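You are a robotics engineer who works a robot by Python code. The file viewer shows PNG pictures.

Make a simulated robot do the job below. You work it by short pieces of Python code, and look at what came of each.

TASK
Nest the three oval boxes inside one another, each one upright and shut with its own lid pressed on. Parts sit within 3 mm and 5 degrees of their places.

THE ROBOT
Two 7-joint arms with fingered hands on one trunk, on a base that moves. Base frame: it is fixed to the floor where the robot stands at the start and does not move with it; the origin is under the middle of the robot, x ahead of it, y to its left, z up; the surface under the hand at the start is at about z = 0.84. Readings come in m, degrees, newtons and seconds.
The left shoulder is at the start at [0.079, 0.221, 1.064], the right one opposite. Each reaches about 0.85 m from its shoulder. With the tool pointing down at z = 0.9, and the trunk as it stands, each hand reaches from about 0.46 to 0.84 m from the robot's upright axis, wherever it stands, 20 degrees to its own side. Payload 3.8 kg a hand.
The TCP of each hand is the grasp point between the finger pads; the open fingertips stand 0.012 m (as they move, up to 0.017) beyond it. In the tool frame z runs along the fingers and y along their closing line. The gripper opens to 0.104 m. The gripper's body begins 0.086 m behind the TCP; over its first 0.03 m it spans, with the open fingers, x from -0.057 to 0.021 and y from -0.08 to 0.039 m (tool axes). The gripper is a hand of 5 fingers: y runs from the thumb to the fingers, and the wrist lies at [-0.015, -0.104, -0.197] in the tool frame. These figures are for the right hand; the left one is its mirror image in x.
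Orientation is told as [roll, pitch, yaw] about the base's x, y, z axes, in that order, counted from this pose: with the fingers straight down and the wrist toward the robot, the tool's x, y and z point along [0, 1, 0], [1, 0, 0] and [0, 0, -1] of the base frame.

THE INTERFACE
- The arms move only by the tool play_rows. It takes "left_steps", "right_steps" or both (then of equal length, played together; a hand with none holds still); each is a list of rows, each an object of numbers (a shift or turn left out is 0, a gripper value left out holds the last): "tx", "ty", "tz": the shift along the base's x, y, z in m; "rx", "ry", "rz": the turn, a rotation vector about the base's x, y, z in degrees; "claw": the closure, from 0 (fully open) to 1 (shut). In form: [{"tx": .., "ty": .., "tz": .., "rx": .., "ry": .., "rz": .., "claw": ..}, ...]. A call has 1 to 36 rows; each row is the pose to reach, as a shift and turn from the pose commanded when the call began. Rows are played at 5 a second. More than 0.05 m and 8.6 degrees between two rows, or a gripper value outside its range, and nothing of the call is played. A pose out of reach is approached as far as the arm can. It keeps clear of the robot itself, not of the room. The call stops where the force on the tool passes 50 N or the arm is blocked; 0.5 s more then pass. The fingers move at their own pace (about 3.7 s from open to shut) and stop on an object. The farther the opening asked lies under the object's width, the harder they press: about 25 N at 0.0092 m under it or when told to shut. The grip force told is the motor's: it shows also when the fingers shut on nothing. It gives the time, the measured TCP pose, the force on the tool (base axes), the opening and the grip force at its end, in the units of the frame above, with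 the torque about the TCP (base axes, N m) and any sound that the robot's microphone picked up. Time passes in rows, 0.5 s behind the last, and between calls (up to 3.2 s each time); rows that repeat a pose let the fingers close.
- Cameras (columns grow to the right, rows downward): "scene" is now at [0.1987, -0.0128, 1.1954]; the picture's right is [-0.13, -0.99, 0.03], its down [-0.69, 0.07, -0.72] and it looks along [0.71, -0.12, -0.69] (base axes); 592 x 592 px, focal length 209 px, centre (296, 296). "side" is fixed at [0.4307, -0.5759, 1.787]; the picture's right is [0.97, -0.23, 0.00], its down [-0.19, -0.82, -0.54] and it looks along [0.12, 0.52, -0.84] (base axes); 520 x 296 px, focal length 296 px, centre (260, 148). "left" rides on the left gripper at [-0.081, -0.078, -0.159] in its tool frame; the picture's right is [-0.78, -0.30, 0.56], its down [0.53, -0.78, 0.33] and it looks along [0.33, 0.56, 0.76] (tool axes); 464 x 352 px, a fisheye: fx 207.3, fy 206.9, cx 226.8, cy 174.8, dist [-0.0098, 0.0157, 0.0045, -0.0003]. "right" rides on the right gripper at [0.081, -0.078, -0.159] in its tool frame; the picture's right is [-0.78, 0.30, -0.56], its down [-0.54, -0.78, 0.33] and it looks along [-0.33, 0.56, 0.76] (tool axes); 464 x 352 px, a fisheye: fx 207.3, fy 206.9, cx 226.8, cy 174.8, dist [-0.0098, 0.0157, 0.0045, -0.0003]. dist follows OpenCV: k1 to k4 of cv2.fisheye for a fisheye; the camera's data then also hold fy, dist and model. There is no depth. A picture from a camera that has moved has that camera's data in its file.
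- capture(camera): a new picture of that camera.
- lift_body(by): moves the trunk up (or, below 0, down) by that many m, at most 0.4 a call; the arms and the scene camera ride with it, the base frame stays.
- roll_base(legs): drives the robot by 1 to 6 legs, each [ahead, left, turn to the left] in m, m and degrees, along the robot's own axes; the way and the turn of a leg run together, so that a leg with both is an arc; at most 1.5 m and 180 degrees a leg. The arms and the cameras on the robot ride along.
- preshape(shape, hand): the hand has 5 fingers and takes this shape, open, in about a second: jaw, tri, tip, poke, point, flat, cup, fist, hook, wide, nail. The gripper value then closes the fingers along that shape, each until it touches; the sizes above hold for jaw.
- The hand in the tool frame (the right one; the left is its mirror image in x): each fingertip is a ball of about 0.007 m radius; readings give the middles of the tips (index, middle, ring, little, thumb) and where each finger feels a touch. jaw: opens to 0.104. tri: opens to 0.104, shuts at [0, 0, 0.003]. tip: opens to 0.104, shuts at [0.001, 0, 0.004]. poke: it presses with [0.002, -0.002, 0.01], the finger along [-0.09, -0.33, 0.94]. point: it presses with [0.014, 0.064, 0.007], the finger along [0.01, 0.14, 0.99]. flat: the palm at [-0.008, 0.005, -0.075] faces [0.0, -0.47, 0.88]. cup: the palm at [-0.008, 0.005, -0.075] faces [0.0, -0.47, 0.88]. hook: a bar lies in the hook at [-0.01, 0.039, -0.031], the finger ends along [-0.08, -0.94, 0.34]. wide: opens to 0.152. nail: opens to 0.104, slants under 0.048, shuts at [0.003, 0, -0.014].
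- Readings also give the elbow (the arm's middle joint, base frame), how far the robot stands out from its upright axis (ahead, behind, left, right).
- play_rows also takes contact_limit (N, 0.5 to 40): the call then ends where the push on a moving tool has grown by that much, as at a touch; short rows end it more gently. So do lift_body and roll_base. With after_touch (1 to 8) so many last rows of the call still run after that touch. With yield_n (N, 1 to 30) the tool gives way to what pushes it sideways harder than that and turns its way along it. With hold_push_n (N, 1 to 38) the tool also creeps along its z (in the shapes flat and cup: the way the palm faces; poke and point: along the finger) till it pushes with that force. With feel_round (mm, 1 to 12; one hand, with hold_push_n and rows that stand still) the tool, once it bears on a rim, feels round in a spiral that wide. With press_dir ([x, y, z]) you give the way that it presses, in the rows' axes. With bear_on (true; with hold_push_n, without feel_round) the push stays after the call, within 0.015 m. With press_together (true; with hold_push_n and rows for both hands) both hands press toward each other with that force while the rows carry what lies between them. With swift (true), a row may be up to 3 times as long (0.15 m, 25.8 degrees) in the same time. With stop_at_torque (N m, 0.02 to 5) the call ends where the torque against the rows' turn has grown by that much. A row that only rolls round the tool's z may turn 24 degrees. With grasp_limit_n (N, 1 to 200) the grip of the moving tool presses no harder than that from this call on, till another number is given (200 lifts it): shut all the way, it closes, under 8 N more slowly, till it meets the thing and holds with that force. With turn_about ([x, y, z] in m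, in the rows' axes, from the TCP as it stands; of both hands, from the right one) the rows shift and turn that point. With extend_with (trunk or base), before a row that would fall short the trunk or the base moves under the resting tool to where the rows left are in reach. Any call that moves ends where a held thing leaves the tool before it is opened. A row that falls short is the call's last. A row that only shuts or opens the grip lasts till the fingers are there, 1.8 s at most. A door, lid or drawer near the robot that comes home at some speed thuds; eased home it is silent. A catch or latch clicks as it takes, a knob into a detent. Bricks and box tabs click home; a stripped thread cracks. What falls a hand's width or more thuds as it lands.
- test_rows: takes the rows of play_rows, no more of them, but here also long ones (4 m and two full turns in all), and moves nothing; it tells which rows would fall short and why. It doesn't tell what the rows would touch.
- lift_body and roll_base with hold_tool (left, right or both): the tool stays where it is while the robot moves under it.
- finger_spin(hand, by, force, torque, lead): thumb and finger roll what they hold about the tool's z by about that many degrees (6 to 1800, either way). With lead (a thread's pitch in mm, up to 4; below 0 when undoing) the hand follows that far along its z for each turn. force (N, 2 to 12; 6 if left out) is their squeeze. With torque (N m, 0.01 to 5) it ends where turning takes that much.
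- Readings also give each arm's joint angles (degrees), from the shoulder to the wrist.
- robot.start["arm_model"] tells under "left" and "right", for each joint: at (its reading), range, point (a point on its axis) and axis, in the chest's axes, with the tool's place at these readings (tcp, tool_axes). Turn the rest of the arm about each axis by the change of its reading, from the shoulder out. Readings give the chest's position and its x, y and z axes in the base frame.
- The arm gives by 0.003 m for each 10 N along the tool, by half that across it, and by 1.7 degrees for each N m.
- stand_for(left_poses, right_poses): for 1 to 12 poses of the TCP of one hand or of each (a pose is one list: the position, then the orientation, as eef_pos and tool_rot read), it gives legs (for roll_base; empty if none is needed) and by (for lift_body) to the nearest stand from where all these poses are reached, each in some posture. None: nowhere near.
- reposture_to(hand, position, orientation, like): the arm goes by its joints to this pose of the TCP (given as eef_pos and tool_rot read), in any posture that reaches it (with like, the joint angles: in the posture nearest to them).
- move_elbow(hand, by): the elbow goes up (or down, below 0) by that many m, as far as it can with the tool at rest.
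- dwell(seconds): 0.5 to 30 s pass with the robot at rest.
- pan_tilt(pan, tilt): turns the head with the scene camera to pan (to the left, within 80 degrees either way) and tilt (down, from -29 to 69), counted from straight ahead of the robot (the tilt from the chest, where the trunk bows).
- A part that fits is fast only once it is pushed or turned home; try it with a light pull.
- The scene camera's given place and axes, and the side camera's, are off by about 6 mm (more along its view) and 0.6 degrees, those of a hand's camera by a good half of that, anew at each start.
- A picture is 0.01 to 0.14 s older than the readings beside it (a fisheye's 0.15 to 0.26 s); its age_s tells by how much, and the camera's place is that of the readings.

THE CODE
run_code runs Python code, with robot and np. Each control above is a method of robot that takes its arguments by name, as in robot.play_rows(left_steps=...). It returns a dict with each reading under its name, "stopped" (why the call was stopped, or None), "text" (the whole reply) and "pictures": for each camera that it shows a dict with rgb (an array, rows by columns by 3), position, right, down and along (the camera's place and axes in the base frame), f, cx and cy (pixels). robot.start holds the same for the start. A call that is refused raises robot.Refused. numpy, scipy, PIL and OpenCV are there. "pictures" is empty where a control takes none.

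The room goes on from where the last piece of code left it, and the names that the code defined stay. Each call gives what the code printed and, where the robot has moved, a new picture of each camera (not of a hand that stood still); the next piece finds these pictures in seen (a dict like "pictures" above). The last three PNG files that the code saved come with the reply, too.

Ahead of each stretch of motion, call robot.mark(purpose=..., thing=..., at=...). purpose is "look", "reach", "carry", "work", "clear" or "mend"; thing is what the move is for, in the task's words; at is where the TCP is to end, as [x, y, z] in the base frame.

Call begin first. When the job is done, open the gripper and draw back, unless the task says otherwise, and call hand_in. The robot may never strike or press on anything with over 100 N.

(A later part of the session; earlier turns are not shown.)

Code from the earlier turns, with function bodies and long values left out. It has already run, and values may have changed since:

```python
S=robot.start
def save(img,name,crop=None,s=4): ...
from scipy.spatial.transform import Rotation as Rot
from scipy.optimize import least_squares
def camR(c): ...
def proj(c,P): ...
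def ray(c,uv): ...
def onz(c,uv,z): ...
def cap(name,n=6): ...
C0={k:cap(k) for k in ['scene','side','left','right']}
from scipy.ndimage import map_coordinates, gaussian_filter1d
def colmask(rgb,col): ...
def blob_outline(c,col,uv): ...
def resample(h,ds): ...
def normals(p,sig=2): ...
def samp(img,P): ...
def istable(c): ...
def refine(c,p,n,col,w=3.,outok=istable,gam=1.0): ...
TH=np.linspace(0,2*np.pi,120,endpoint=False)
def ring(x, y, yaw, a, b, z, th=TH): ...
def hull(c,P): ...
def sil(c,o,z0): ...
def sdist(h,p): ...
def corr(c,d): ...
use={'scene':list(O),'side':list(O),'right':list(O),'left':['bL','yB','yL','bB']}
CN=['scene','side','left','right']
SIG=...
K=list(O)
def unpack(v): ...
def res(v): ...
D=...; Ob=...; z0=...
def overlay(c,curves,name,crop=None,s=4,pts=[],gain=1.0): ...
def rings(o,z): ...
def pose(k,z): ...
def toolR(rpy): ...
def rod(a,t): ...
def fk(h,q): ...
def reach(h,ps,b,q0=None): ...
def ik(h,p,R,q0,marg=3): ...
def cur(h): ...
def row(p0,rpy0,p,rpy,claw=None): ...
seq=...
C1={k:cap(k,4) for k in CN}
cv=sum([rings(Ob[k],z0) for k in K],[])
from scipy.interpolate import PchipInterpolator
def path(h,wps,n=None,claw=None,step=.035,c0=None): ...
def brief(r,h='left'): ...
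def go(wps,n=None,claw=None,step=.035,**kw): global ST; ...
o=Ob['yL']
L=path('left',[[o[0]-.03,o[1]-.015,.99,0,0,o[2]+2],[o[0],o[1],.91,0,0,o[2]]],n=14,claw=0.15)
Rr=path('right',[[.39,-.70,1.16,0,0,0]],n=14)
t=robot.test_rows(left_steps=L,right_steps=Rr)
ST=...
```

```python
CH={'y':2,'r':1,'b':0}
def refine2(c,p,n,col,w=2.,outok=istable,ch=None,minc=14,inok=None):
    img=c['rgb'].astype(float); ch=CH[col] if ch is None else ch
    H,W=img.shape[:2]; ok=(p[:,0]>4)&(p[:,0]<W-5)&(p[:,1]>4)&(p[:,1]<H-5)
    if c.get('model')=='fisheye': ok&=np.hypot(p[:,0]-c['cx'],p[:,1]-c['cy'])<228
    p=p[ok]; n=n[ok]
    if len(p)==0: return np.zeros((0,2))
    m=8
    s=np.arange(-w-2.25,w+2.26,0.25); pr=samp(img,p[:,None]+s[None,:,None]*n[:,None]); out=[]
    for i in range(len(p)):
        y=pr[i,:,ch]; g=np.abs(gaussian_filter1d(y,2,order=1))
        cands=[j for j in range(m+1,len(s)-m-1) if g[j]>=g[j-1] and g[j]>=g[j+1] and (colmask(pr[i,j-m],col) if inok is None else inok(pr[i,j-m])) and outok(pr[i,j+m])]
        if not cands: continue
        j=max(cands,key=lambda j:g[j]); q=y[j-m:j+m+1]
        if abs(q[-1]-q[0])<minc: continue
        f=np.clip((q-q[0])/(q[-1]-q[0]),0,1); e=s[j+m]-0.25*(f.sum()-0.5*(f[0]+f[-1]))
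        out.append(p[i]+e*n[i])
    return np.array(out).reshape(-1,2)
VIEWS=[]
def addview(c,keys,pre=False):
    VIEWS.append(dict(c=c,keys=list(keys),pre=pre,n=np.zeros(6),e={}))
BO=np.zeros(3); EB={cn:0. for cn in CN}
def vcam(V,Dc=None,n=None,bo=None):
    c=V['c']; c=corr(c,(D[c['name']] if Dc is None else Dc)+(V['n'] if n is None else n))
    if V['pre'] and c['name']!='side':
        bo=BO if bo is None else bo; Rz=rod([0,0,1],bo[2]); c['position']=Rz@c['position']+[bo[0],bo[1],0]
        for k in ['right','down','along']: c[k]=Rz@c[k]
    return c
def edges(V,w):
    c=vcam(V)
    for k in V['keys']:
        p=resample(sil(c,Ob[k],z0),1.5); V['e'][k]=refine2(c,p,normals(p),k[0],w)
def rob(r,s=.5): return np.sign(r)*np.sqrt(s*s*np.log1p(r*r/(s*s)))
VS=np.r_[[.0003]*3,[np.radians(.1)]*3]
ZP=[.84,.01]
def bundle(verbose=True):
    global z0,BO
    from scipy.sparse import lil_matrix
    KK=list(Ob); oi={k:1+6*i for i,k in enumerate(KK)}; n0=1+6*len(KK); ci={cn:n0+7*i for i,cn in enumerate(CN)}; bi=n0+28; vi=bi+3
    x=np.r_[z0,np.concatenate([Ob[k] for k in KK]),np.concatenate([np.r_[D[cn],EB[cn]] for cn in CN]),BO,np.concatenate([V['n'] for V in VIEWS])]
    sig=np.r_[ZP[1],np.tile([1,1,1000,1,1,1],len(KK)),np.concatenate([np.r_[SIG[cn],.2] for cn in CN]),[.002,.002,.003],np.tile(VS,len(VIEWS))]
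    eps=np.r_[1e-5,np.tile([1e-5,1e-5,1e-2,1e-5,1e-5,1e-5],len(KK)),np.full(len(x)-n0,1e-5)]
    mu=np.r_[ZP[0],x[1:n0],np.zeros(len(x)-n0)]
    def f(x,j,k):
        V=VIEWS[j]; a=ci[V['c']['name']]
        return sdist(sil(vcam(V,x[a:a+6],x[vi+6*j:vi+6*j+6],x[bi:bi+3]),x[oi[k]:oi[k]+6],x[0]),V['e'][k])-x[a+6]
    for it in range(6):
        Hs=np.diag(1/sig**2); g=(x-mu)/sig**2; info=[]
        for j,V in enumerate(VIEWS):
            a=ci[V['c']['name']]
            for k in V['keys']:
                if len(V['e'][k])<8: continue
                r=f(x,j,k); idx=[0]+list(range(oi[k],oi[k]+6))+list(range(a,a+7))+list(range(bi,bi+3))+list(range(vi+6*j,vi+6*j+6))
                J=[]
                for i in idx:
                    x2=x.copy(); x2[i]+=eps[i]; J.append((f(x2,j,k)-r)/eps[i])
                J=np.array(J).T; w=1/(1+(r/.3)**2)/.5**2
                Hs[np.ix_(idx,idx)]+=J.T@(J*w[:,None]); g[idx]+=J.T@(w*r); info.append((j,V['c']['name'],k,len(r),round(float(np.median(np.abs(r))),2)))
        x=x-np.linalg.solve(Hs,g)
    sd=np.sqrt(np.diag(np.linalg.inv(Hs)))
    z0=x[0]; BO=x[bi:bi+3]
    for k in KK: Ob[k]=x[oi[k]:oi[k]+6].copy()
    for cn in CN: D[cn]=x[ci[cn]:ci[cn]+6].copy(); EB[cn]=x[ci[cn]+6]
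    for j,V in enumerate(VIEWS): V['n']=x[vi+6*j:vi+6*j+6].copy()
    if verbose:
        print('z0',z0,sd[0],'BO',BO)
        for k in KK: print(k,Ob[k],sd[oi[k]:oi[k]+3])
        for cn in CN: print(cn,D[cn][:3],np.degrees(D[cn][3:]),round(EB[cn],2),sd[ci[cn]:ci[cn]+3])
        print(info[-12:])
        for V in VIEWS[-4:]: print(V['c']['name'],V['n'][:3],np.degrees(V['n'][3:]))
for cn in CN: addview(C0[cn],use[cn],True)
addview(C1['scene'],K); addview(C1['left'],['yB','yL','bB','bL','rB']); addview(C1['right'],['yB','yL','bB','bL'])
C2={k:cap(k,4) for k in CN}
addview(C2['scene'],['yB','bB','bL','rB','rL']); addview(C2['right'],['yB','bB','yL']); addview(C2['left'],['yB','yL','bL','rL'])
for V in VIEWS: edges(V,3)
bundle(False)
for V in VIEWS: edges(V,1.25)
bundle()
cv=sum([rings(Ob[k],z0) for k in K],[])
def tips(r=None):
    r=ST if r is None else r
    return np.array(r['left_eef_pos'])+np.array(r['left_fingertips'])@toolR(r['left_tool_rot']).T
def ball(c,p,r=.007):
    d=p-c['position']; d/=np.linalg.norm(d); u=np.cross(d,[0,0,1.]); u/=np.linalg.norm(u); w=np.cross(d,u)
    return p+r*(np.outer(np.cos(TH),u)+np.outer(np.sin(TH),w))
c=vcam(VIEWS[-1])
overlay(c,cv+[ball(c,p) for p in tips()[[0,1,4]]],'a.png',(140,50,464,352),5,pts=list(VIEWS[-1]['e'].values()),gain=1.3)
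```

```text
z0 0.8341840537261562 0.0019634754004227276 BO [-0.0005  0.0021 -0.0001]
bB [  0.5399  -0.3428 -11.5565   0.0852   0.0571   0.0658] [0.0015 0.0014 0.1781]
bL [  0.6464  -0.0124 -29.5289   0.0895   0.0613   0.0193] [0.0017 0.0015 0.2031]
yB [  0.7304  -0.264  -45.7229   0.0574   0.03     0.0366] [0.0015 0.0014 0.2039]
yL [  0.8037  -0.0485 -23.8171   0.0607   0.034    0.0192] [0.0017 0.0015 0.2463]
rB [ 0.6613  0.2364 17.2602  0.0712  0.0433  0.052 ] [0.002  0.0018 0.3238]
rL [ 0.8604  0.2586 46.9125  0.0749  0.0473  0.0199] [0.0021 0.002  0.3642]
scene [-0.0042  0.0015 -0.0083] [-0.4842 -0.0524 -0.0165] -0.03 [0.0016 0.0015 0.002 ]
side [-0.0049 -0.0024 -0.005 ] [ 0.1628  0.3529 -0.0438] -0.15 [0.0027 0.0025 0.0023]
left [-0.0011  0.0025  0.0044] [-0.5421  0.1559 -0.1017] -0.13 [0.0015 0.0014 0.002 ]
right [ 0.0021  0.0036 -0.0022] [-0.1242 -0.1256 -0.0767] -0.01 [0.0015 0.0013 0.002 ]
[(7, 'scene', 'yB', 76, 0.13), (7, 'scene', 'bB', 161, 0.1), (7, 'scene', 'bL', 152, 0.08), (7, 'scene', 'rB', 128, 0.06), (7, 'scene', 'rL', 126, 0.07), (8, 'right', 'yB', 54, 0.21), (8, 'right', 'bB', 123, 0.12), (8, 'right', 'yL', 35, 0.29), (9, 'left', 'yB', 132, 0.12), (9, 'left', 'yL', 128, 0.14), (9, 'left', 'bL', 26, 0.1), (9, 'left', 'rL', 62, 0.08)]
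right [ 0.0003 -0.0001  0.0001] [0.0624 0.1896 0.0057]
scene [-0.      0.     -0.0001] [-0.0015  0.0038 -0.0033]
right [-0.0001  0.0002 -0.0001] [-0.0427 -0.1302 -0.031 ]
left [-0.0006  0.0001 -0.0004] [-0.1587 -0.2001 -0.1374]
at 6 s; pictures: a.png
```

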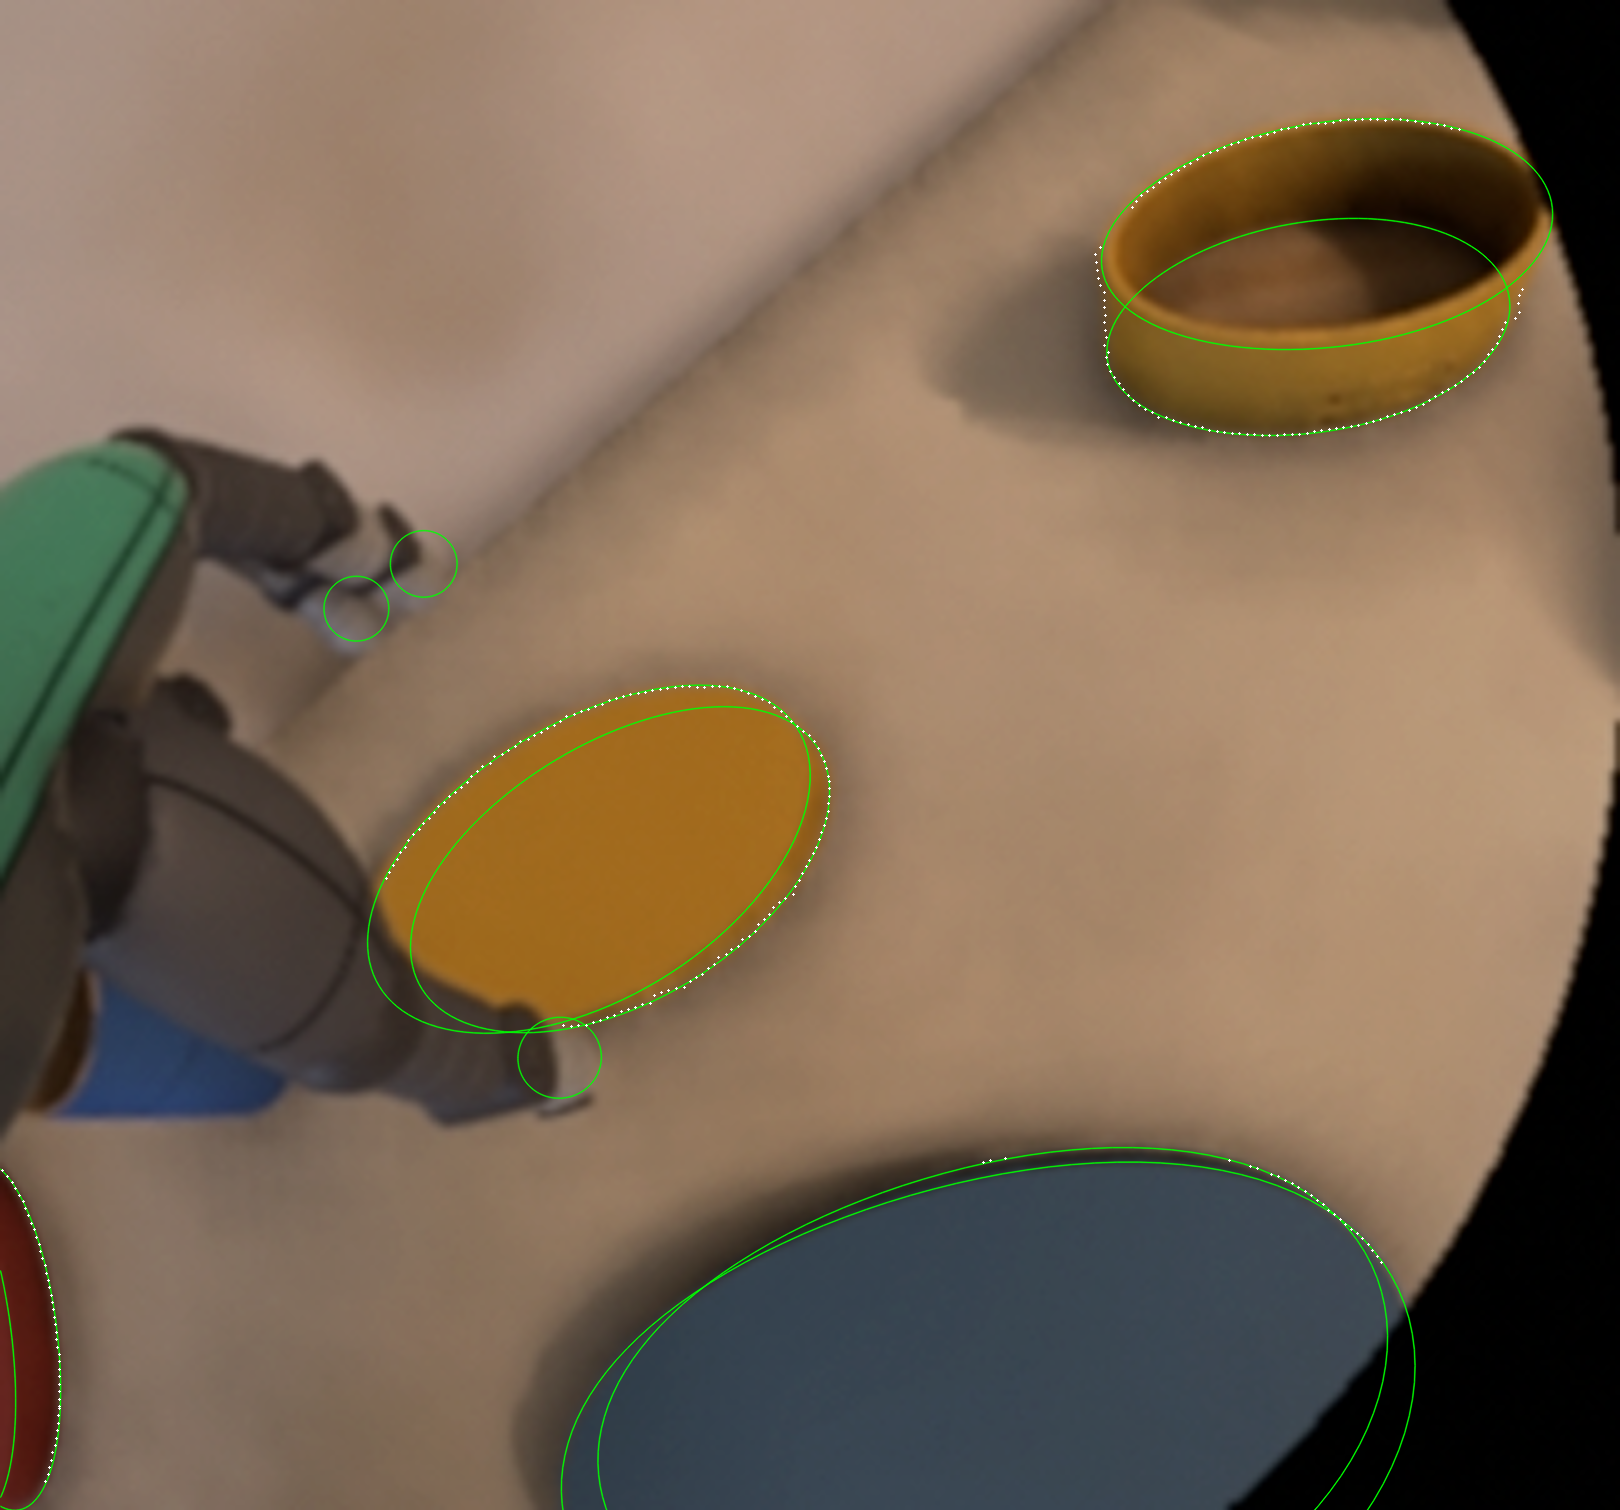

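```python
o=Ob['yL']
go([[o[0],o[1]-.0005,.885,0,0,o[2]],[o[0],o[1]-.0005,.857,0,0,o[2]]],n=5,claw=0.2)
ST=robot.play_rows(left_steps=[dict(tz=-.0012*i) for i in range(1,14)],contact_limit=2.5); brief(ST)
```

```text
t: 7.5
left_eef_pos: [0.8055, -0.0487, 0.8567]
left_tool_rot: [0.0, -0.3, -24.0]
left_ft_force: [-0.4, 0.6, 0.6]
left_wrist_torque: [0.0, 0.0, 0.0]
left_grip_width: 0.0847
left_grasp_force: 0.0
left_shape: tri
left_fingertips: [[-0.0093, 0.0479, 0.003], [0.0089, 0.0487, 0.0038], [0.0241, -0.0069, -0.0548], [0.0365, -0.0082, -0.0628], [0.0009, -0.0493, 0.0033]]
left_joint angles: [86.8, 46.2, -68.6, 91.0, 60.2, -66.1, 30.4]
left joints allow a turn about the tool's z of: [90.0, -120.0]
t: 9.6
left_eef_pos: [0.8056, -0.0488, 0.8515]
left_tool_rot: [0.0, -0.4, -23.8]
left_ft_force: [-0.1, 0.4, 1.3]
left_wrist_torque: [-0.02, -0.11, 0.03]
left_grip_width: 0.0843
left_grasp_force: 0.1
left_shape: tri
left_fingertips: [[-0.0093, 0.0479, 0.003], [0.0089, 0.0487, 0.0038], [0.0241, -0.0069, -0.0548], [0.0365, -0.0082, -0.0628], [0.0009, -0.0493, 0.0033]]
left_touch: [-, [0.0114, 0.0504, 0.0123], -, -, -]
left_joint angles: [86.2, 46.2, -68.7, 91.1, 59.6, -65.5, 30.7]
left joints allow a turn about the tool's z of: [90.0, -120.0]
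stopped in row 8 (left hand): the force on the tool changed by as much as was asked; the commanded pose now lies on the row's line, as far along as the tool got
STOPPED stopped in row 8 (left hand): the force on the tool changed by as much as was asked; the commanded pose now lies on the row's line, as far along as the tool got
at 10 s; pictures: scene, left, side
```

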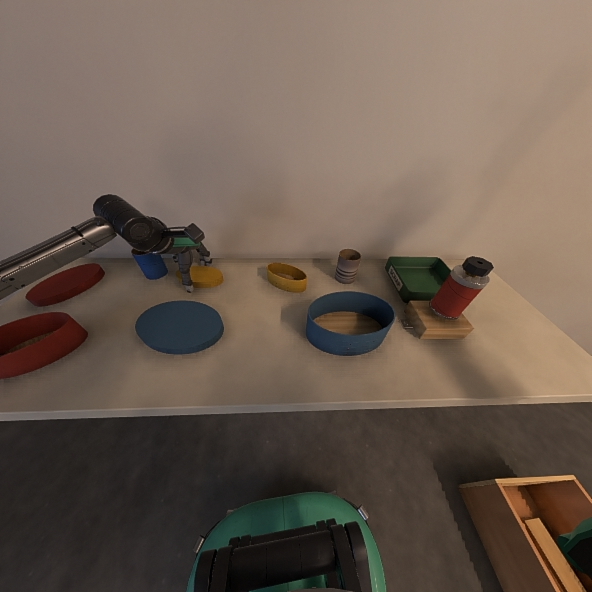

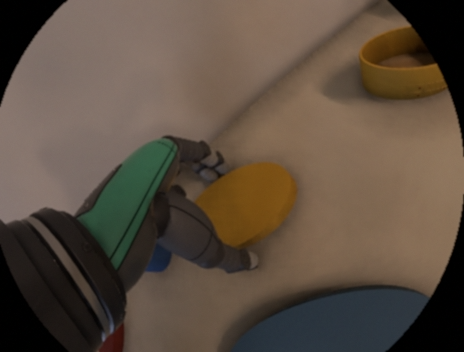

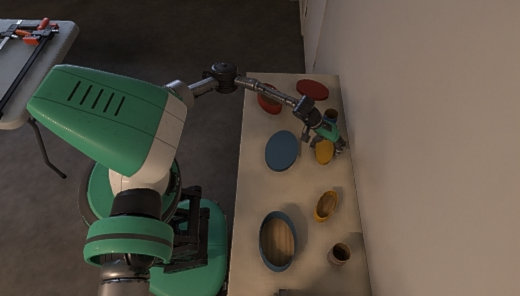

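```python
ZP=[.8397,.0005]; VS=np.r_[[.0005]*3,[np.radians(.15)]*3]
addview(cap('left',4),['yB','yL','bL'])
edges(VIEWS[-1],4); bundle(False)
for V in VIEWS: edges(V,1.25)
bundle()
def showhand(V,extra=[],crop=(140,0,464,352),s=4,keys=None,gain=1.3,name='a.png'):
    c=vcam(V); cv=sum([rings(Ob[k],z0) for k in (V['keys'] if keys is None else keys)],[])
    overlay(c,cv+extra+[ball(c,p) for p in tips()[[0,1,4]]],name,crop,s,pts=list(V['e'].values()),gain=gain)
showhand(VIEWS[-1],crop=(170,130,330,290),s=7)
print((np.r_[Ob['yL'][:2],z0]-ST['left_eef_pos'])@toolR(ST['left_tool_rot']))
```

```text
z0 0.8395226901876301 0.00048574067780953796 BO [ 0.0002  0.0009 -0.0002]
bB [  0.5397  -0.3431 -11.5765   0.0847   0.0568   0.0655] [0.0015 0.0014 0.1849]
bL [  0.6453  -0.0152 -29.5408   0.0889   0.0609   0.0193] [0.0017 0.0016 0.2074]
yB [  0.7286  -0.2648 -45.6714   0.057    0.0297   0.0369] [0.0015 0.0014 0.1948]
yL [  0.8013  -0.051  -23.7857   0.0602   0.0338   0.0195] [0.0017 0.0016 0.2224]
rB [ 0.6603  0.2316 17.1938  0.0707  0.0432  0.0515] [0.002  0.0019 0.3258]
rL [ 0.8576  0.2535 46.991   0.0744  0.047   0.0199] [0.0021 0.0021 0.3701]
scene [-0.0032 -0.0016 -0.0087] [-0.4572 -0.0079 -0.0201] -0.08 [0.0016 0.0012 0.0016]
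side [-0.0044 -0.0034 -0.0026] [ 0.1217  0.3244 -0.0243] -0.18 [0.0027 0.0024 0.0021]
left [-0.0011  0.0005  0.0023] [-0.6311  0.13   -0.0265] -0.18 [0.0013 0.0014 0.0012]
right [ 0.0028  0.0022 -0.0035] [-0.1192 -0.1063 -0.0746] -0.05 [0.0013 0.0014 0.0015]
[(7, 'scene', 'bL', 153, 0.08), (7, 'scene', 'rB', 128, 0.06), (7, 'scene', 'rL', 126, 0.08), (8, 'right', 'yB', 53, 0.18), (8, 'right', 'bB', 123, 0.1), (8, 'right', 'yL', 35, 0.17), (9, 'left', 'yB', 135, 0.11), (9, 'left', 'yL', 128, 0.17), (9, 'left', 'bL', 25, 0.07), (9, 'left', 'rL', 61, 0.06), (10, 'left', 'yB', 108, 0.11), (10, 'left', 'yL', 124, 0.15)]
scene [-0.0001  0.     -0.0002] [-0.0075  0.0047 -0.0049]
right [-0.0003  0.0002 -0.0001] [ 0.0173 -0.1738  0.0177]
left [-0.0009 -0.0002 -0.0021] [-0.148  -0.0747 -0.2294]
left [-0.0002  0.0003  0.0012] [-0.1509 -0.1585  0.1366]
[-0.0038 -0.0032  0.012 ]
at 10 s; pictures: a.png
```

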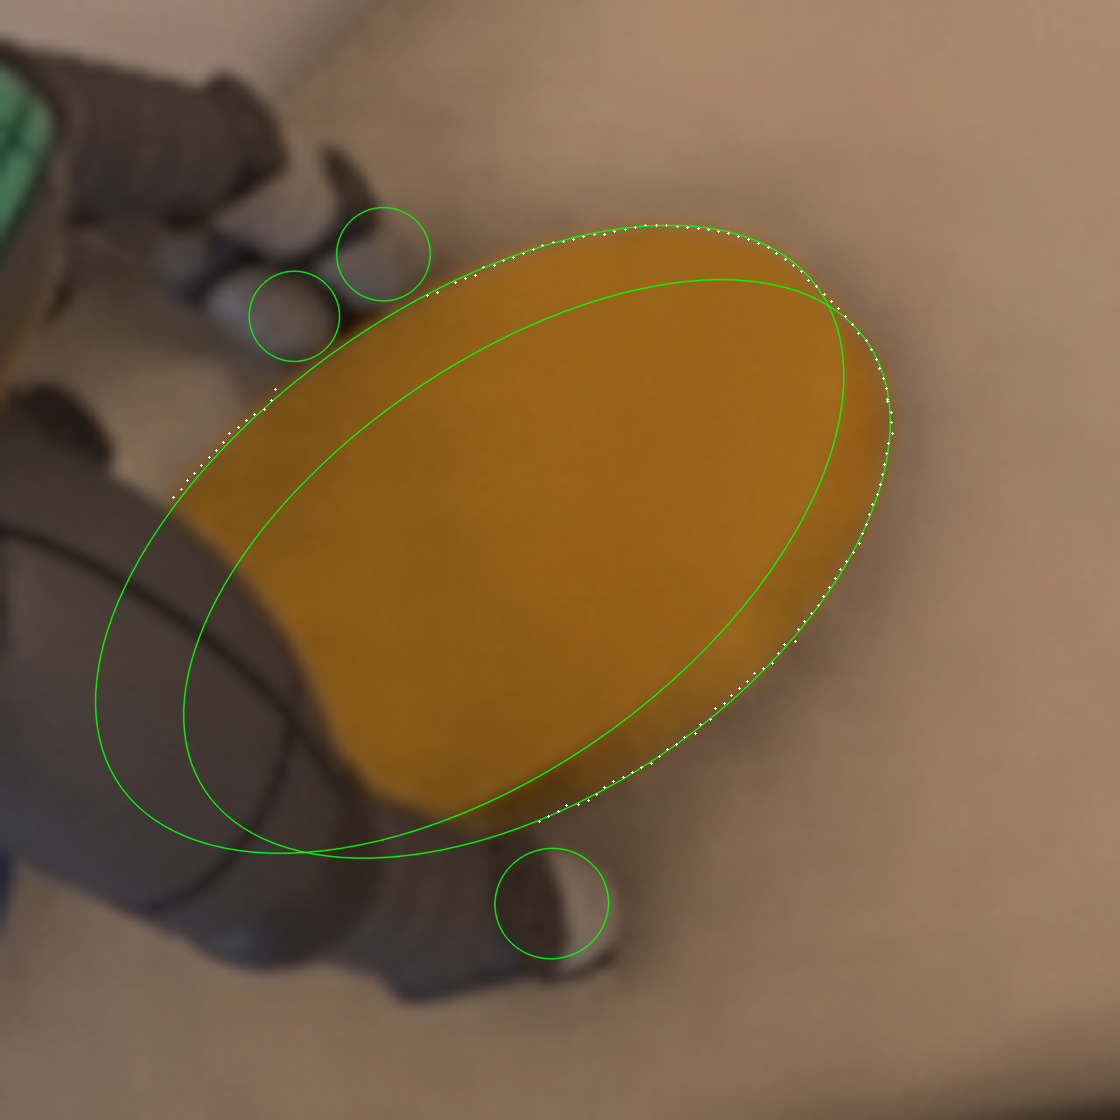

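```python
a=dict(tx=-.0035,ty=-.002,tz=.0052,ry=0.3)
ST=robot.play_rows(left_steps=[dict(tx=-.001,ty=-.0005,tz=.003,claw=.2),dict(a,claw=.2),dict(a,claw=.25),dict(a,claw=1.)],grasp_limit_n=18); brief(ST)
c=cap('left',3); save(c['rgb'],'a.png',(170,130,330,290),6)
```

```text
t: 12.4
left_eef_pos: [0.8006, -0.0504, 0.8568]
left_tool_rot: [0.0, 0.3, -23.9]
left_ft_force: [0.1, 0.7, -1.2]
left_mean force: [0.27, -0.3, 0.01]
left_wrist_torque: [0.04, -0.03, -0.03]
left_grip_width: 0.0594
left_grasp_force: 18.5
left_shape: tri
left_fingertips: [[-0.0083, 0.0355, 0.0046], [0.0087, 0.036, 0.0038], [0.0251, -0.0067, -0.0598], [0.0363, -0.0075, -0.0669], [-0.0011, -0.0402, 0.0032]]
left_touch: [[-0.0084, 0.0311, 0.0045], [0.0084, 0.0306, 0.0039], -, -, [0.0008, -0.0344, 0.0031]]
left_joint angles: [86.7, 46.2, -68.5, 91.7, 60.2, -66.9, 31.0]
left joints allow a turn about the tool's z of: [90.0, -120.0]
at 12 s; pictures: scene, left, side, a.png
```

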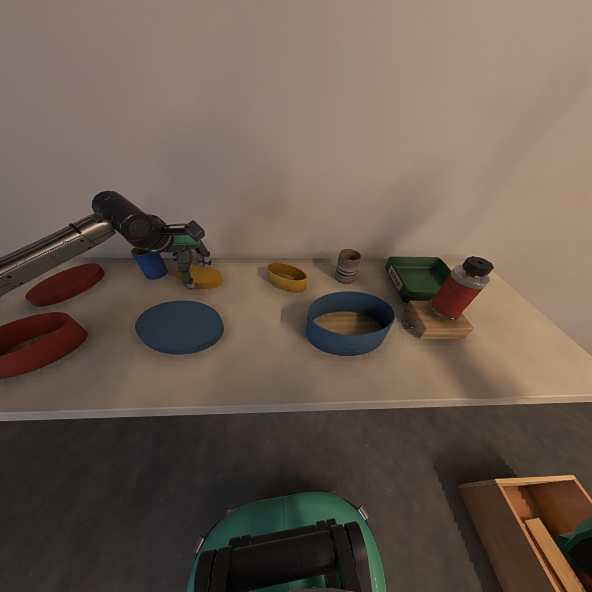

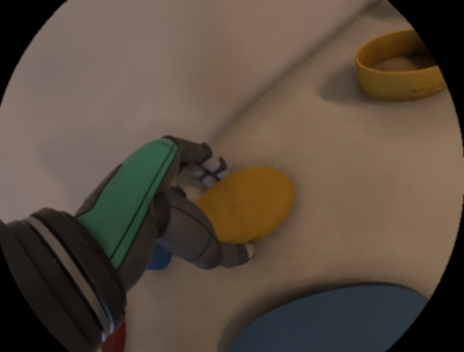

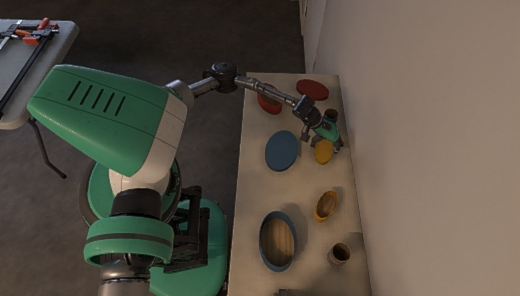

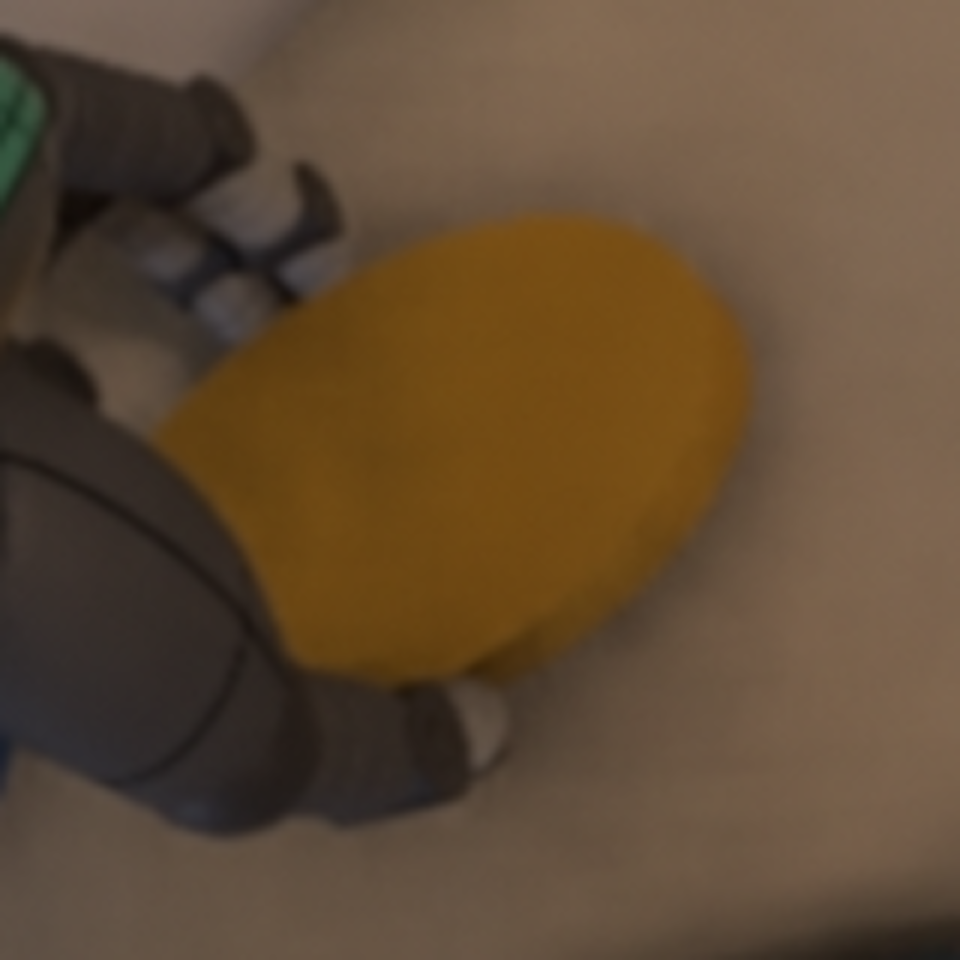

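```python
def cyl(p6,a,b,zs):
    # p6: centre of the lid's top, and roll,pitch,yaw (deg) ; zs offsets along its axis
    R=Rot.from_euler('xyz',p6[3:6],degrees=True).as_matrix()
    return [ring(0,0,0,a,b,z)@R.T+p6[:3] for z in zs]
def lidpts(p6,k): o=Ob[k]; return np.vstack(cyl(p6,o[3],o[4],[0,-o[5]]))
def fitheld(cams,p6,k,prior=(.004,.004,.003,2,2,4),ws=(3,1.25),pts=lidpts,outok=istable,excl=None):
    p6=np.array(p6,float); mu=p6.copy()
    for w in ws:
        E=[]
        for c in cams:
            p=resample(hull(c,pts(p6,k)),1.5); n=normals(p)
            if excl is not None:
                m=sdist(hull(c,excl),p)>2.5; p=p[m]; n=n[m]
            E.append(refine2(c,p,n,k[0],w,outok=outok))
        def f(x):
            return np.concatenate([rob(sdist(hull(c,pts(x,k)),e)-EB[c['name']],.3)/(.4 if c['name']=='left' else .7) for c,e in zip(cams,E) if len(e)]+[(x-mu)/prior])
        s=least_squares(f,p6,x_scale=[.001]*3+[1]*3,diff_step=None); p6=s.x
    sd=np.sqrt(np.diag(np.linalg.inv(s.jac.T@s.jac)))
    print('fit',p6,'sd',sd,[(c['name'],len(e),round(float(np.median(np.abs(sdist(hull(c,pts(p6,k)),e)-EB[c['name']]))),2)) for c,e in zip(cams,E) if len(e)])
    return p6,E
def toolpose(V):
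    # tool pose implied by the localised left camera
    c=vcam(V); c0=corr(V['c'],D['left']); dR=camR(c)@camR(c0).T
    return c['position']+dR@(np.array(V['p'])-c0['position']),dR@toolR(V['r'])
def look(keys,cams=('left',),w=3):
    out=[]
    for cn in cams:
        addview(cap(cn,4),keys[cn] if isinstance(keys,dict) else keys); V=VIEWS[-1]; V['p']=ST['left_eef_pos']; V['r']=ST['left_tool_rot']; edges(V,w); out.append(V)
    bundle(False)
    for V in out: edges(V,1.25)
    bundle(False)
    for V in out: print(V['c']['name'],'view noise',V['n'][:3],np.degrees(V['n'][3:]),{k:len(e) for k,e in V['e'].items()})
    return out
def incam(c,p6):
    return camR(c).T@(p6[:3]-c['position']),camR(c).T@Rot.from_euler('xyz',p6[3:],degrees=True).as_matrix()
def fromcam(c,T):
    return np.r_[c['position']+camR(c)@T[0],Rot.from_matrix(camR(c)@T[1]).as_euler('xyz',degrees=True)]
VS=np.r_[[.0007]*3,[np.radians(.17)]*3]
Vl,Vs,Vd=look({'left':['yB','bL'],'scene':['yB','bB','bL','rB','rL'],'side':['yB','bB','bL']},('left','scene','side'))
o=Ob['yL']; p6=[o[0],o[1],z0+o[5],0,0,o[2]]
pl,E=fitheld([vcam(Vl)],p6,'yL',prior=(.004,.004,.0003,.3,.3,4))
pl,E=fitheld([vcam(Vl)],p6,'yL')
pl,E=fitheld([vcam(Vl),vcam(Vs),vcam(Vd)],p6,'yL')
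Tg=incam(vcam(Vl),pl)
tp,tR=toolpose(Vl); print(tp,'lid in tool',(pl[:3]-tp)@tR)
robot.mark(purpose='carry',thing='lid of the small yellow box',at=[.729,-.265,.878])
b=Ob['yB']; p,r=cur('left')
go([[p[0]-.002,p[1]-.005,.89,0,0,r[2]],[.775,-.13,.92,0,0,-32],[b[0]+.012,b[1]+.02,.913,0,0,b[2]+1],[b[0],b[1],.903,0,0,b[2]]],n=13)
```

```text
left view noise [ 0.0001 -0.      0.0003] [-0.0319 -0.048   0.0447] {'yB': 118, 'bL': 4}
scene view noise [-0.0001  0.     -0.0002] [-0.0038  0.0026 -0.0053] {'yB': 75, 'bB': 161, 'bL': 153, 'rB': 128, 'rL': 126}
side view noise [-0.0001 -0.      0.0001] [ 0.0049  0.0311 -0.003 ] {'yB': 50, 'bB': 50, 'bL': 77}
fit [  0.7997  -0.0507   0.8591   0.0667   0.039  -24.8555] sd [0.0002 0.0001 0.0002 0.2647 0.2864 0.2748] [('left', 125, 0.15)]
fit [  0.7997  -0.0507   0.8594   0.1197   0.6622 -24.9195] sd [0.0002 0.0001 0.0007 0.592  1.4005 0.5188] [('left', 125, 0.15)]
fit [  0.7996  -0.0507   0.859    0.2803  -0.1759 -24.579 ] sd [0.0002 0.0001 0.0004 0.4932 0.8033 0.381 ] [('left', 125, 0.17), ('scene', 52, 0.17), ('side', 30, 0.3)]
[ 0.8008 -0.0502  0.8567] lid in tool [-0.0008 -0.0009 -0.0023]
t: 15.5
left_eef_pos: [0.7295, -0.2654, 0.9019]
left_tool_rot: [-0.1, -0.1, -45.0]
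left_ft_force: [-0.3, 0.0, 0.5]
left_wrist_torque: [-0.04, -0.02, -0.01]
left_grip_width: 0.0594
left_grasp_force: 18.1
left_shape: tri
left_fingertips: [[-0.0083, 0.0355, 0.0046], [0.0087, 0.036, 0.0038], [0.0244, -0.0032, -0.0654], [0.0371, -0.0063, -0.0712], [-0.0005, -0.0409, 0.0023]]
left_touch: [[-0.0089, 0.032, 0.0045], [0.0077, 0.03, 0.0038], -, -, [-0.0026, -0.0348, 0.0029]]
left_joint angles: [94.3, 19.3, -71.3, 83.4, 62.4, -70.6, 27.1]
left joints allow a turn about the tool's z of: [70.0, -110.0]
at 15 s; pictures: scene, left, side
```

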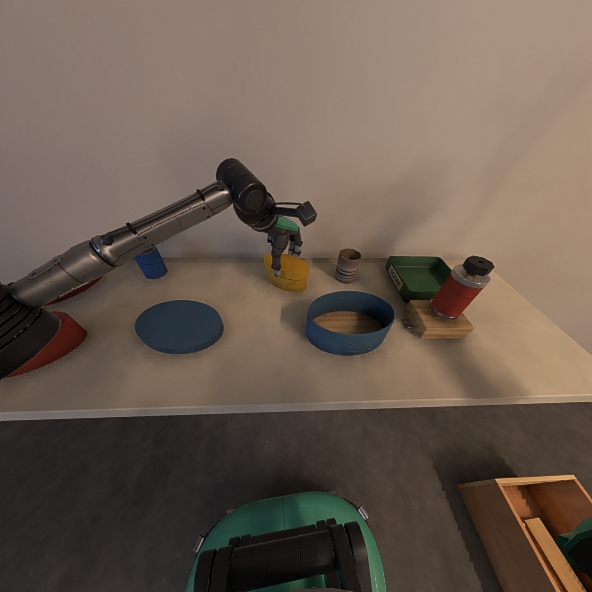

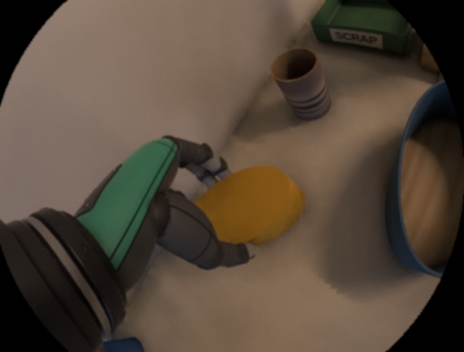

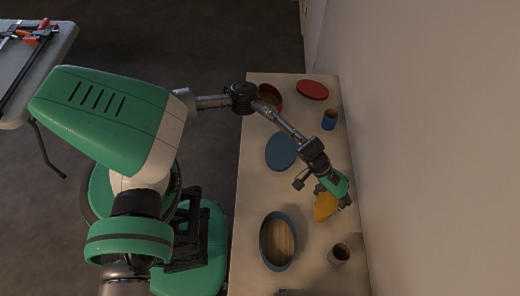

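```python
def edges(V,w):
    c=vcam(V)
    for k in V['keys']:
        p=resample(sil(c,Ob[k],z0),1.5); n=normals(p)
        if V.get('excl') is not None:
            m=sdist(hull(c,V['excl']),p)>2.; p=p[m]; n=n[m]
        V['e'][k]=refine2(c,p,n,k[0],w)
def look(keys,excl=None,w=3):
    out=[]
    for cn in keys:
        addview(cap(cn,4),keys[cn]); V=VIEWS[-1]; V['p']=ST['left_eef_pos']; V['r']=ST['left_tool_rot']; V['excl']=excl; edges(V,w); out.append(V)
    bundle(False)
    for V in out: edges(V,1.25)
    bundle(False)
    for V in out: print(V['c']['name'],'view noise',V['n'][:3],np.degrees(V['n'][3:]),{k:len(e) for k,e in V['e'].items()})
    return out
def istable(c):
    r,g,b=c[...,0]+1,c[...,1]+1,c[...,2]+1
    return (r>55)&(r/g>1.05)&(r/g<1.45)&(g/b>1.05)&(g/b<1.65)
refine2.__defaults__=(2.,istable,None,14,None)
pl=fromcam(corr(cap('left',1),D['left']),Tg)
Vl,Vs,Vd=look({'left':['yB','bB'],'scene':['yB','bB','bL'],'side':['yB','bB','bL','rL']},excl=lidpts(pl,'yL'))
pl=fromcam(vcam(Vl),Tg); print('pred',pl)
pl2,E=fitheld([vcam(Vl),vcam(Vs),vcam(Vd)],pl,'yL',prior=(.002,.002,.001,1,1,1),ws=(1.5,1.25),excl=np.vstack(rings(Ob['yB'],z0)))
print('box',Ob['yB'])
showhand(Vl,cyl(pl,*Ob['yL'][3:5],[0,-Ob['yL'][5]]),crop=(170,130,330,290),s=7)
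overlay(vcam(Vs),cyl(pl,*Ob['yL'][3:5],[0,-Ob['yL'][5]])+rings(Ob['yB'],z0),'b.png',(250,235,325,305),12,gain=1.3)
save(Vl['c']['rgb'],'c.png',(170,130,330,290),6)
```

```text
left view noise [-0.0009  0.0008 -0.0002] [-0.0709 -0.1737  0.1893] {'yB': 53, 'bB': 17}
scene view noise [ 0.      0.     -0.0002] [-0.0068 -0.0179 -0.0126] {'yB': 42, 'bB': 163, 'bL': 153}
side view noise [-0.      0.0001 -0.    ] [0.0114 0.0143 0.0215] {'yB': 12, 'bB': 53, 'bL': 56, 'rL': 59}
pred [  0.7269  -0.262    0.9056   0.4427  -0.4854 -45.7933]
fit [  0.7267  -0.2623   0.9055   0.9344   0.1156 -45.537 ] sd [0.0006 0.0004 0.0008 0.616  0.886  0.6809] [('left', 70, 0.09), ('scene', 28, 0.61)]
box [  0.7266  -0.2646 -45.5628   0.0572   0.0298   0.0368]
at 15 s; pictures: a.png, b.png, c.png
```

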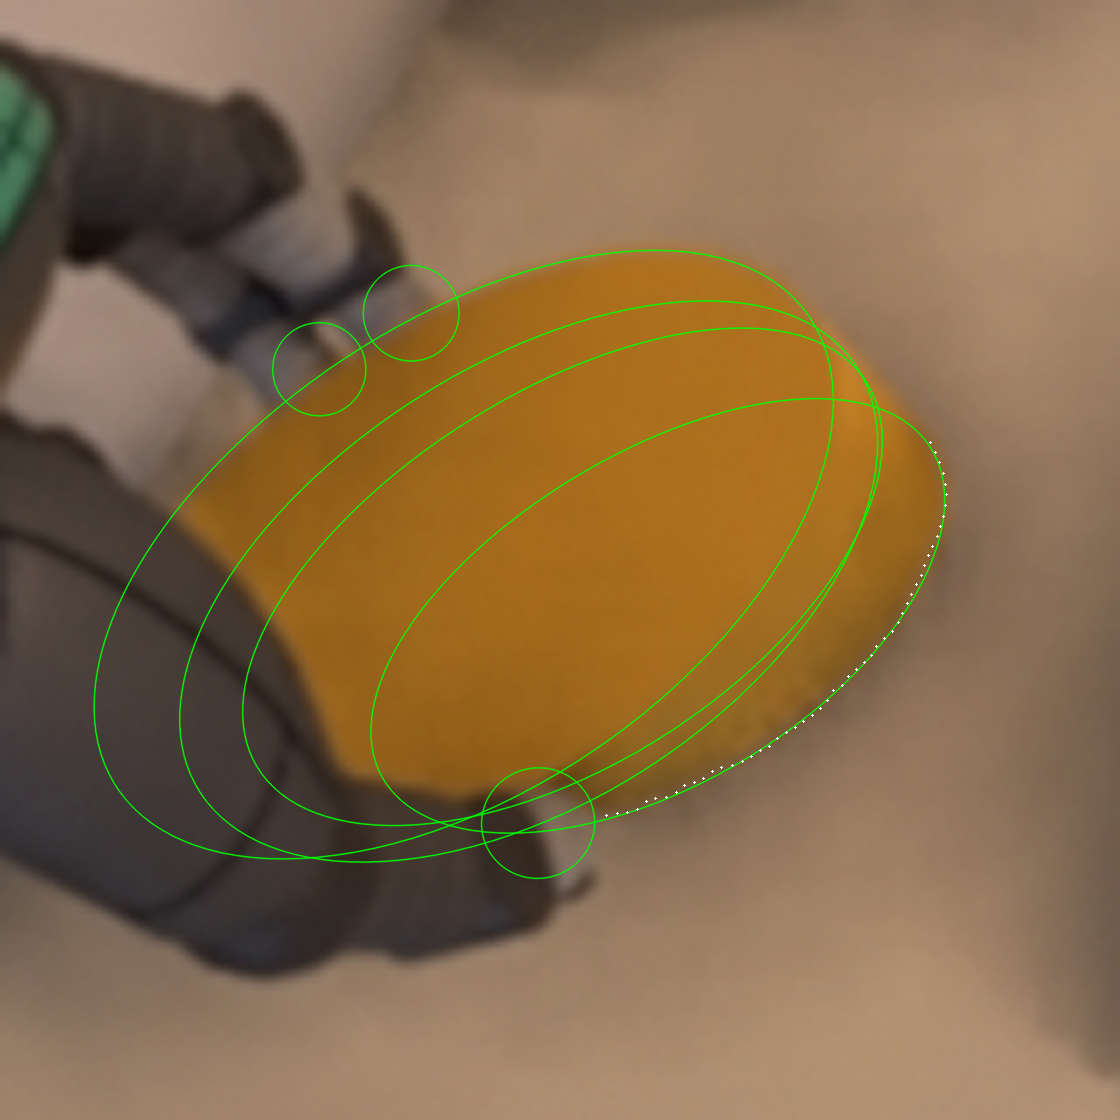

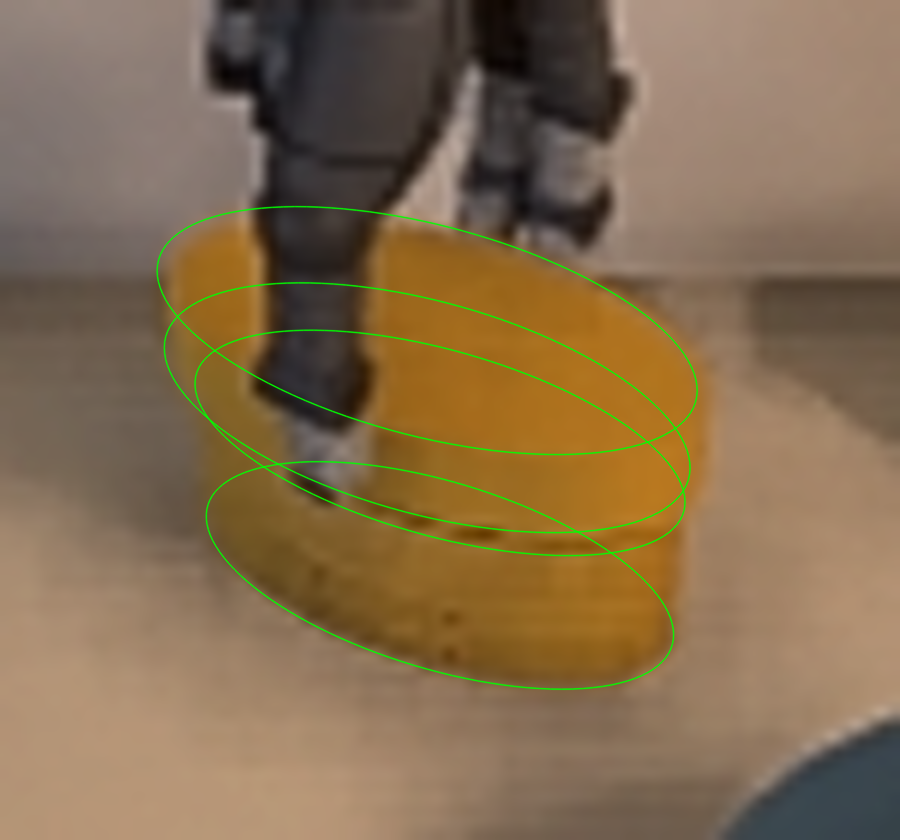

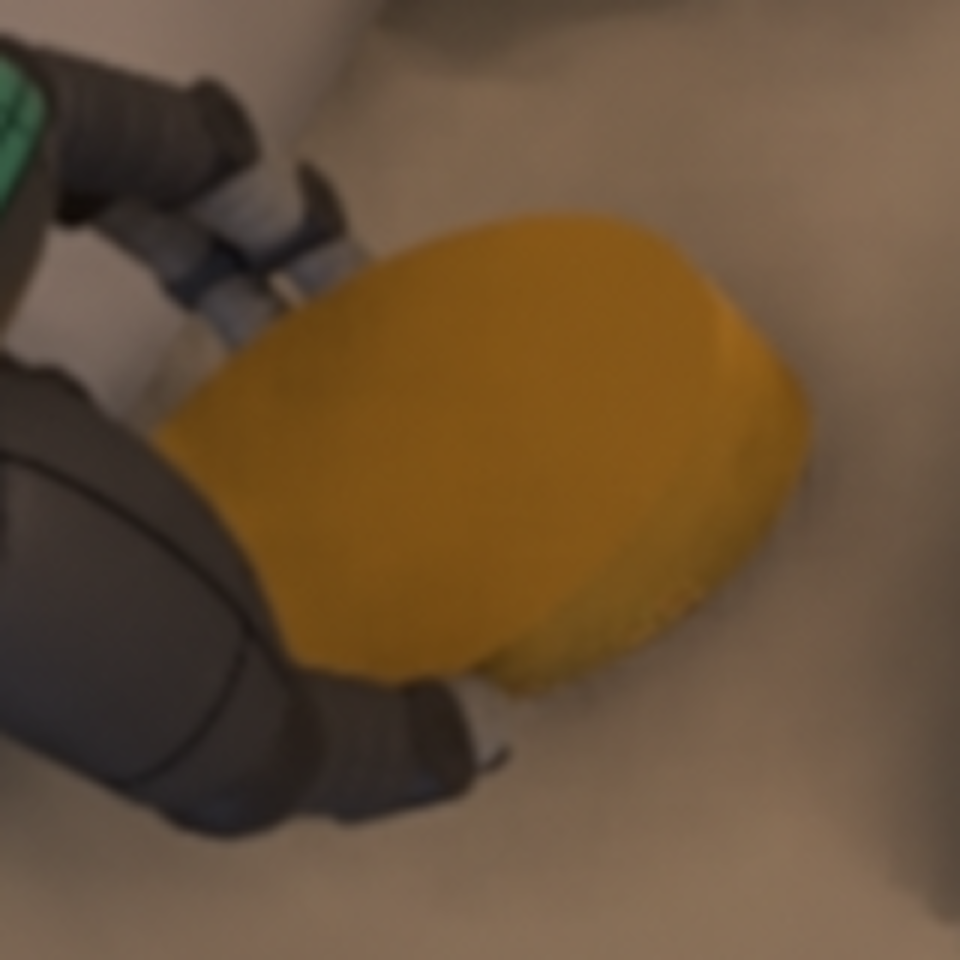

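```python
def refine2(c,p,n,col,w=2.,outok=None,ch=None,minc=14,inok=None):
    outok=outok or istable
    img=c['rgb'].astype(float)
    H,W=img.shape[:2]; ok=(p[:,0]>4)&(p[:,0]<W-5)&(p[:,1]>4)&(p[:,1]<H-5)
    if c.get('model')=='fisheye': ok&=np.hypot(p[:,0]-c['cx'],p[:,1]-c['cy'])<228
    p=p[ok]; n=n[ok]
    if len(p)==0: return np.zeros((0,2))
    m=9
    s=np.arange(-w-2.5,w+2.51,0.25); pr=samp(img,p[:,None]+s[None,:,None]*n[:,None]); out=[]
    for i in range(len(p)):
        if ch is not None: y=ch(pr[i])
        elif col=='y': y=130*(pr[i,:,2]+1)/(pr[i,:,0]+1)
        else: y=pr[i,:,CH[col]]
        g=np.abs(gaussian_filter1d(y,2,order=1))
        cands=[j for j in range(m+1,len(s)-m-1) if g[j]>=g[j-1] and g[j]>=g[j+1] and (colmask(pr[i,j-m],col) if inok is None else inok(pr[i,j-m])) and outok(pr[i,j+m])]
        if not cands: continue
        j=max(cands,key=lambda j:g[j]); q=y[j-m:j+m+1]
        if abs(q[-1]-q[0])<minc: continue
        f=np.clip((q-q[0])/(q[-1]-q[0]),0,1); e=s[j+m]-0.25*(f.sum()-0.5*(f[0]+f[-1]))
        out.append(p[i]+e*n[i])
    return np.array(out).reshape(-1,2)
def istable(c):
    r,g,b=c[...,0]+1,c[...,1]+1,c[...,2]+1
    return (r>55)&(r/g>1.05)&(r/g<1.45)&(g/b>1.0)&(g/b<1.65)
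for V in VIEWS: edges(V,1.5)
bundle()
Vg=VIEWS[-6:-3]
o=Ob['yL']; p6=[o[0],o[1],z0+o[5],0,0,o[2]]
plg,E=fitheld([vcam(V) for V in Vg],p6,'yL',prior=(.004,.004,.001,.6,.6,4),outok=istable); Tg=incam(vcam(Vg[0]),plg)
pl=fromcam(vcam(Vl),Tg); print('pred',pl, 'raw', fromcam(corr(Vl['c'],D['left']),Tg))
pl2,E=fitheld([vcam(Vs),vcam(Vd)],pl,'yL',prior=(.003,.003,.0015,.5,.5,.7),ws=(2.5,1.25),outok=istable)
print('box',Ob['yB'])
overlay(vcam(Vs),cyl(pl2,*Ob['yL'][3:5],[0,-Ob['yL'][5]])+rings(Ob['yB'],z0),'b.png',(250,235,325,305),12,gain=1.3,pts=[E[0]])
overlay(vcam(Vd),cyl(pl2,*Ob['yL'][3:5],[0,-Ob['yL'][5]])+rings(Ob['yB'],z0),'c.png',(300,175,355,230),14,gain=1.3,pts=[E[1]])
showhand(Vl,cyl(pl,*Ob['yL'][3:5],[0,-Ob['yL'][5]]),crop=(170,60,464,290),s=5)
```

```text
z0 0.8395595369536142 0.00048594235626505544 BO [-0.0002  0.0011 -0.    ]
bB [  0.5372  -0.3434 -11.4619   0.085    0.0572   0.065 ] [0.0013 0.0012 0.1715]
bL [  0.6424  -0.0152 -29.6424   0.0892   0.0611   0.0192] [0.0014 0.0013 0.1825]
yB [  0.7257  -0.2652 -45.8858   0.0573   0.0297   0.0368] [0.0013 0.0012 0.1695]
yL [  0.799   -0.0504 -24.5705   0.0611   0.0343   0.0194] [0.0014 0.0014 0.2092]
rB [ 0.6569  0.2316 17.1902  0.0709  0.0433  0.0518] [0.0017 0.0016 0.3015]
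rL [ 0.8539  0.2533 46.9627  0.0746  0.0471  0.0201] [0.0019 0.0018 0.3233]
scene [-0.0019 -0.0005 -0.0107] [-0.5488 -0.0578 -0.056 ] -0.16 [0.0013 0.001  0.0013]
side [-0.0046 -0.0036 -0.0041] [0.0907 0.2065 0.0132] -0.19 [0.0024 0.0021 0.0019]
left [0.0001 0.0019 0.0005] [-0.7005  0.0988 -0.0079] -0.25 [0.0012 0.0012 0.001 ]
right [ 0.0029  0.0031 -0.0048] [-0.201  -0.1428 -0.1573] -0.11 [0.0012 0.0012 0.0013]
[(13, 'side', 'yB', 52, 0.13), (13, 'side', 'bB', 57, 0.07), (13, 'side', 'bL', 80, 0.08), (14, 'left', 'yB', 59, 0.1), (14, 'left', 'bB', 40, 0.06), (15, 'scene', 'yB', 42, 0.06), (15, 'scene', 'bB', 165, 0.13), (15, 'scene', 'bL', 153, 0.05), (16, 'side', 'yB', 12, 0.08), (16, 'side', 'bB', 57, 0.07), (16, 'side', 'bL', 57, 0.08), (16, 'side', 'rL', 59, 0.06)]
side [-0.0001 -0.0001  0.    ] [0.005  0.0154 0.0092]
left [-0.0012  0.0007 -0.0006] [-0.0424 -0.158   0.147 ]
scene [ 0.      0.0001 -0.0002] [-0.0109 -0.0069 -0.0125]
side [-0.      0.     -0.0001] [0.0067 0.0061 0.0018]
fit [  0.797   -0.0494   0.8586  -0.0817   0.0892 -25.1881] sd [0.0002 0.0001 0.0003 0.3545 0.4735 0.3003] [('left', 126, 0.12), ('scene', 56, 0.14), ('side', 29, 0.22)]
pred [  0.7271  -0.2619   0.9053   0.0025  -0.3092 -46.3989] raw [  0.7263  -0.2633   0.9041  -0.2143  -0.3125 -46.3611]
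fit [  0.7245  -0.2642   0.9049  -0.1065  -0.3377 -46.153 ] sd [0.0007 0.0004 0.0007 0.4563 0.491  0.6013] [('scene', 43, 0.17), ('side', 26, 0.2)]
box [  0.7257  -0.2652 -45.8858   0.0573   0.0297   0.0368]
at 15 s; pictures: b.png, c.png, a.png
```

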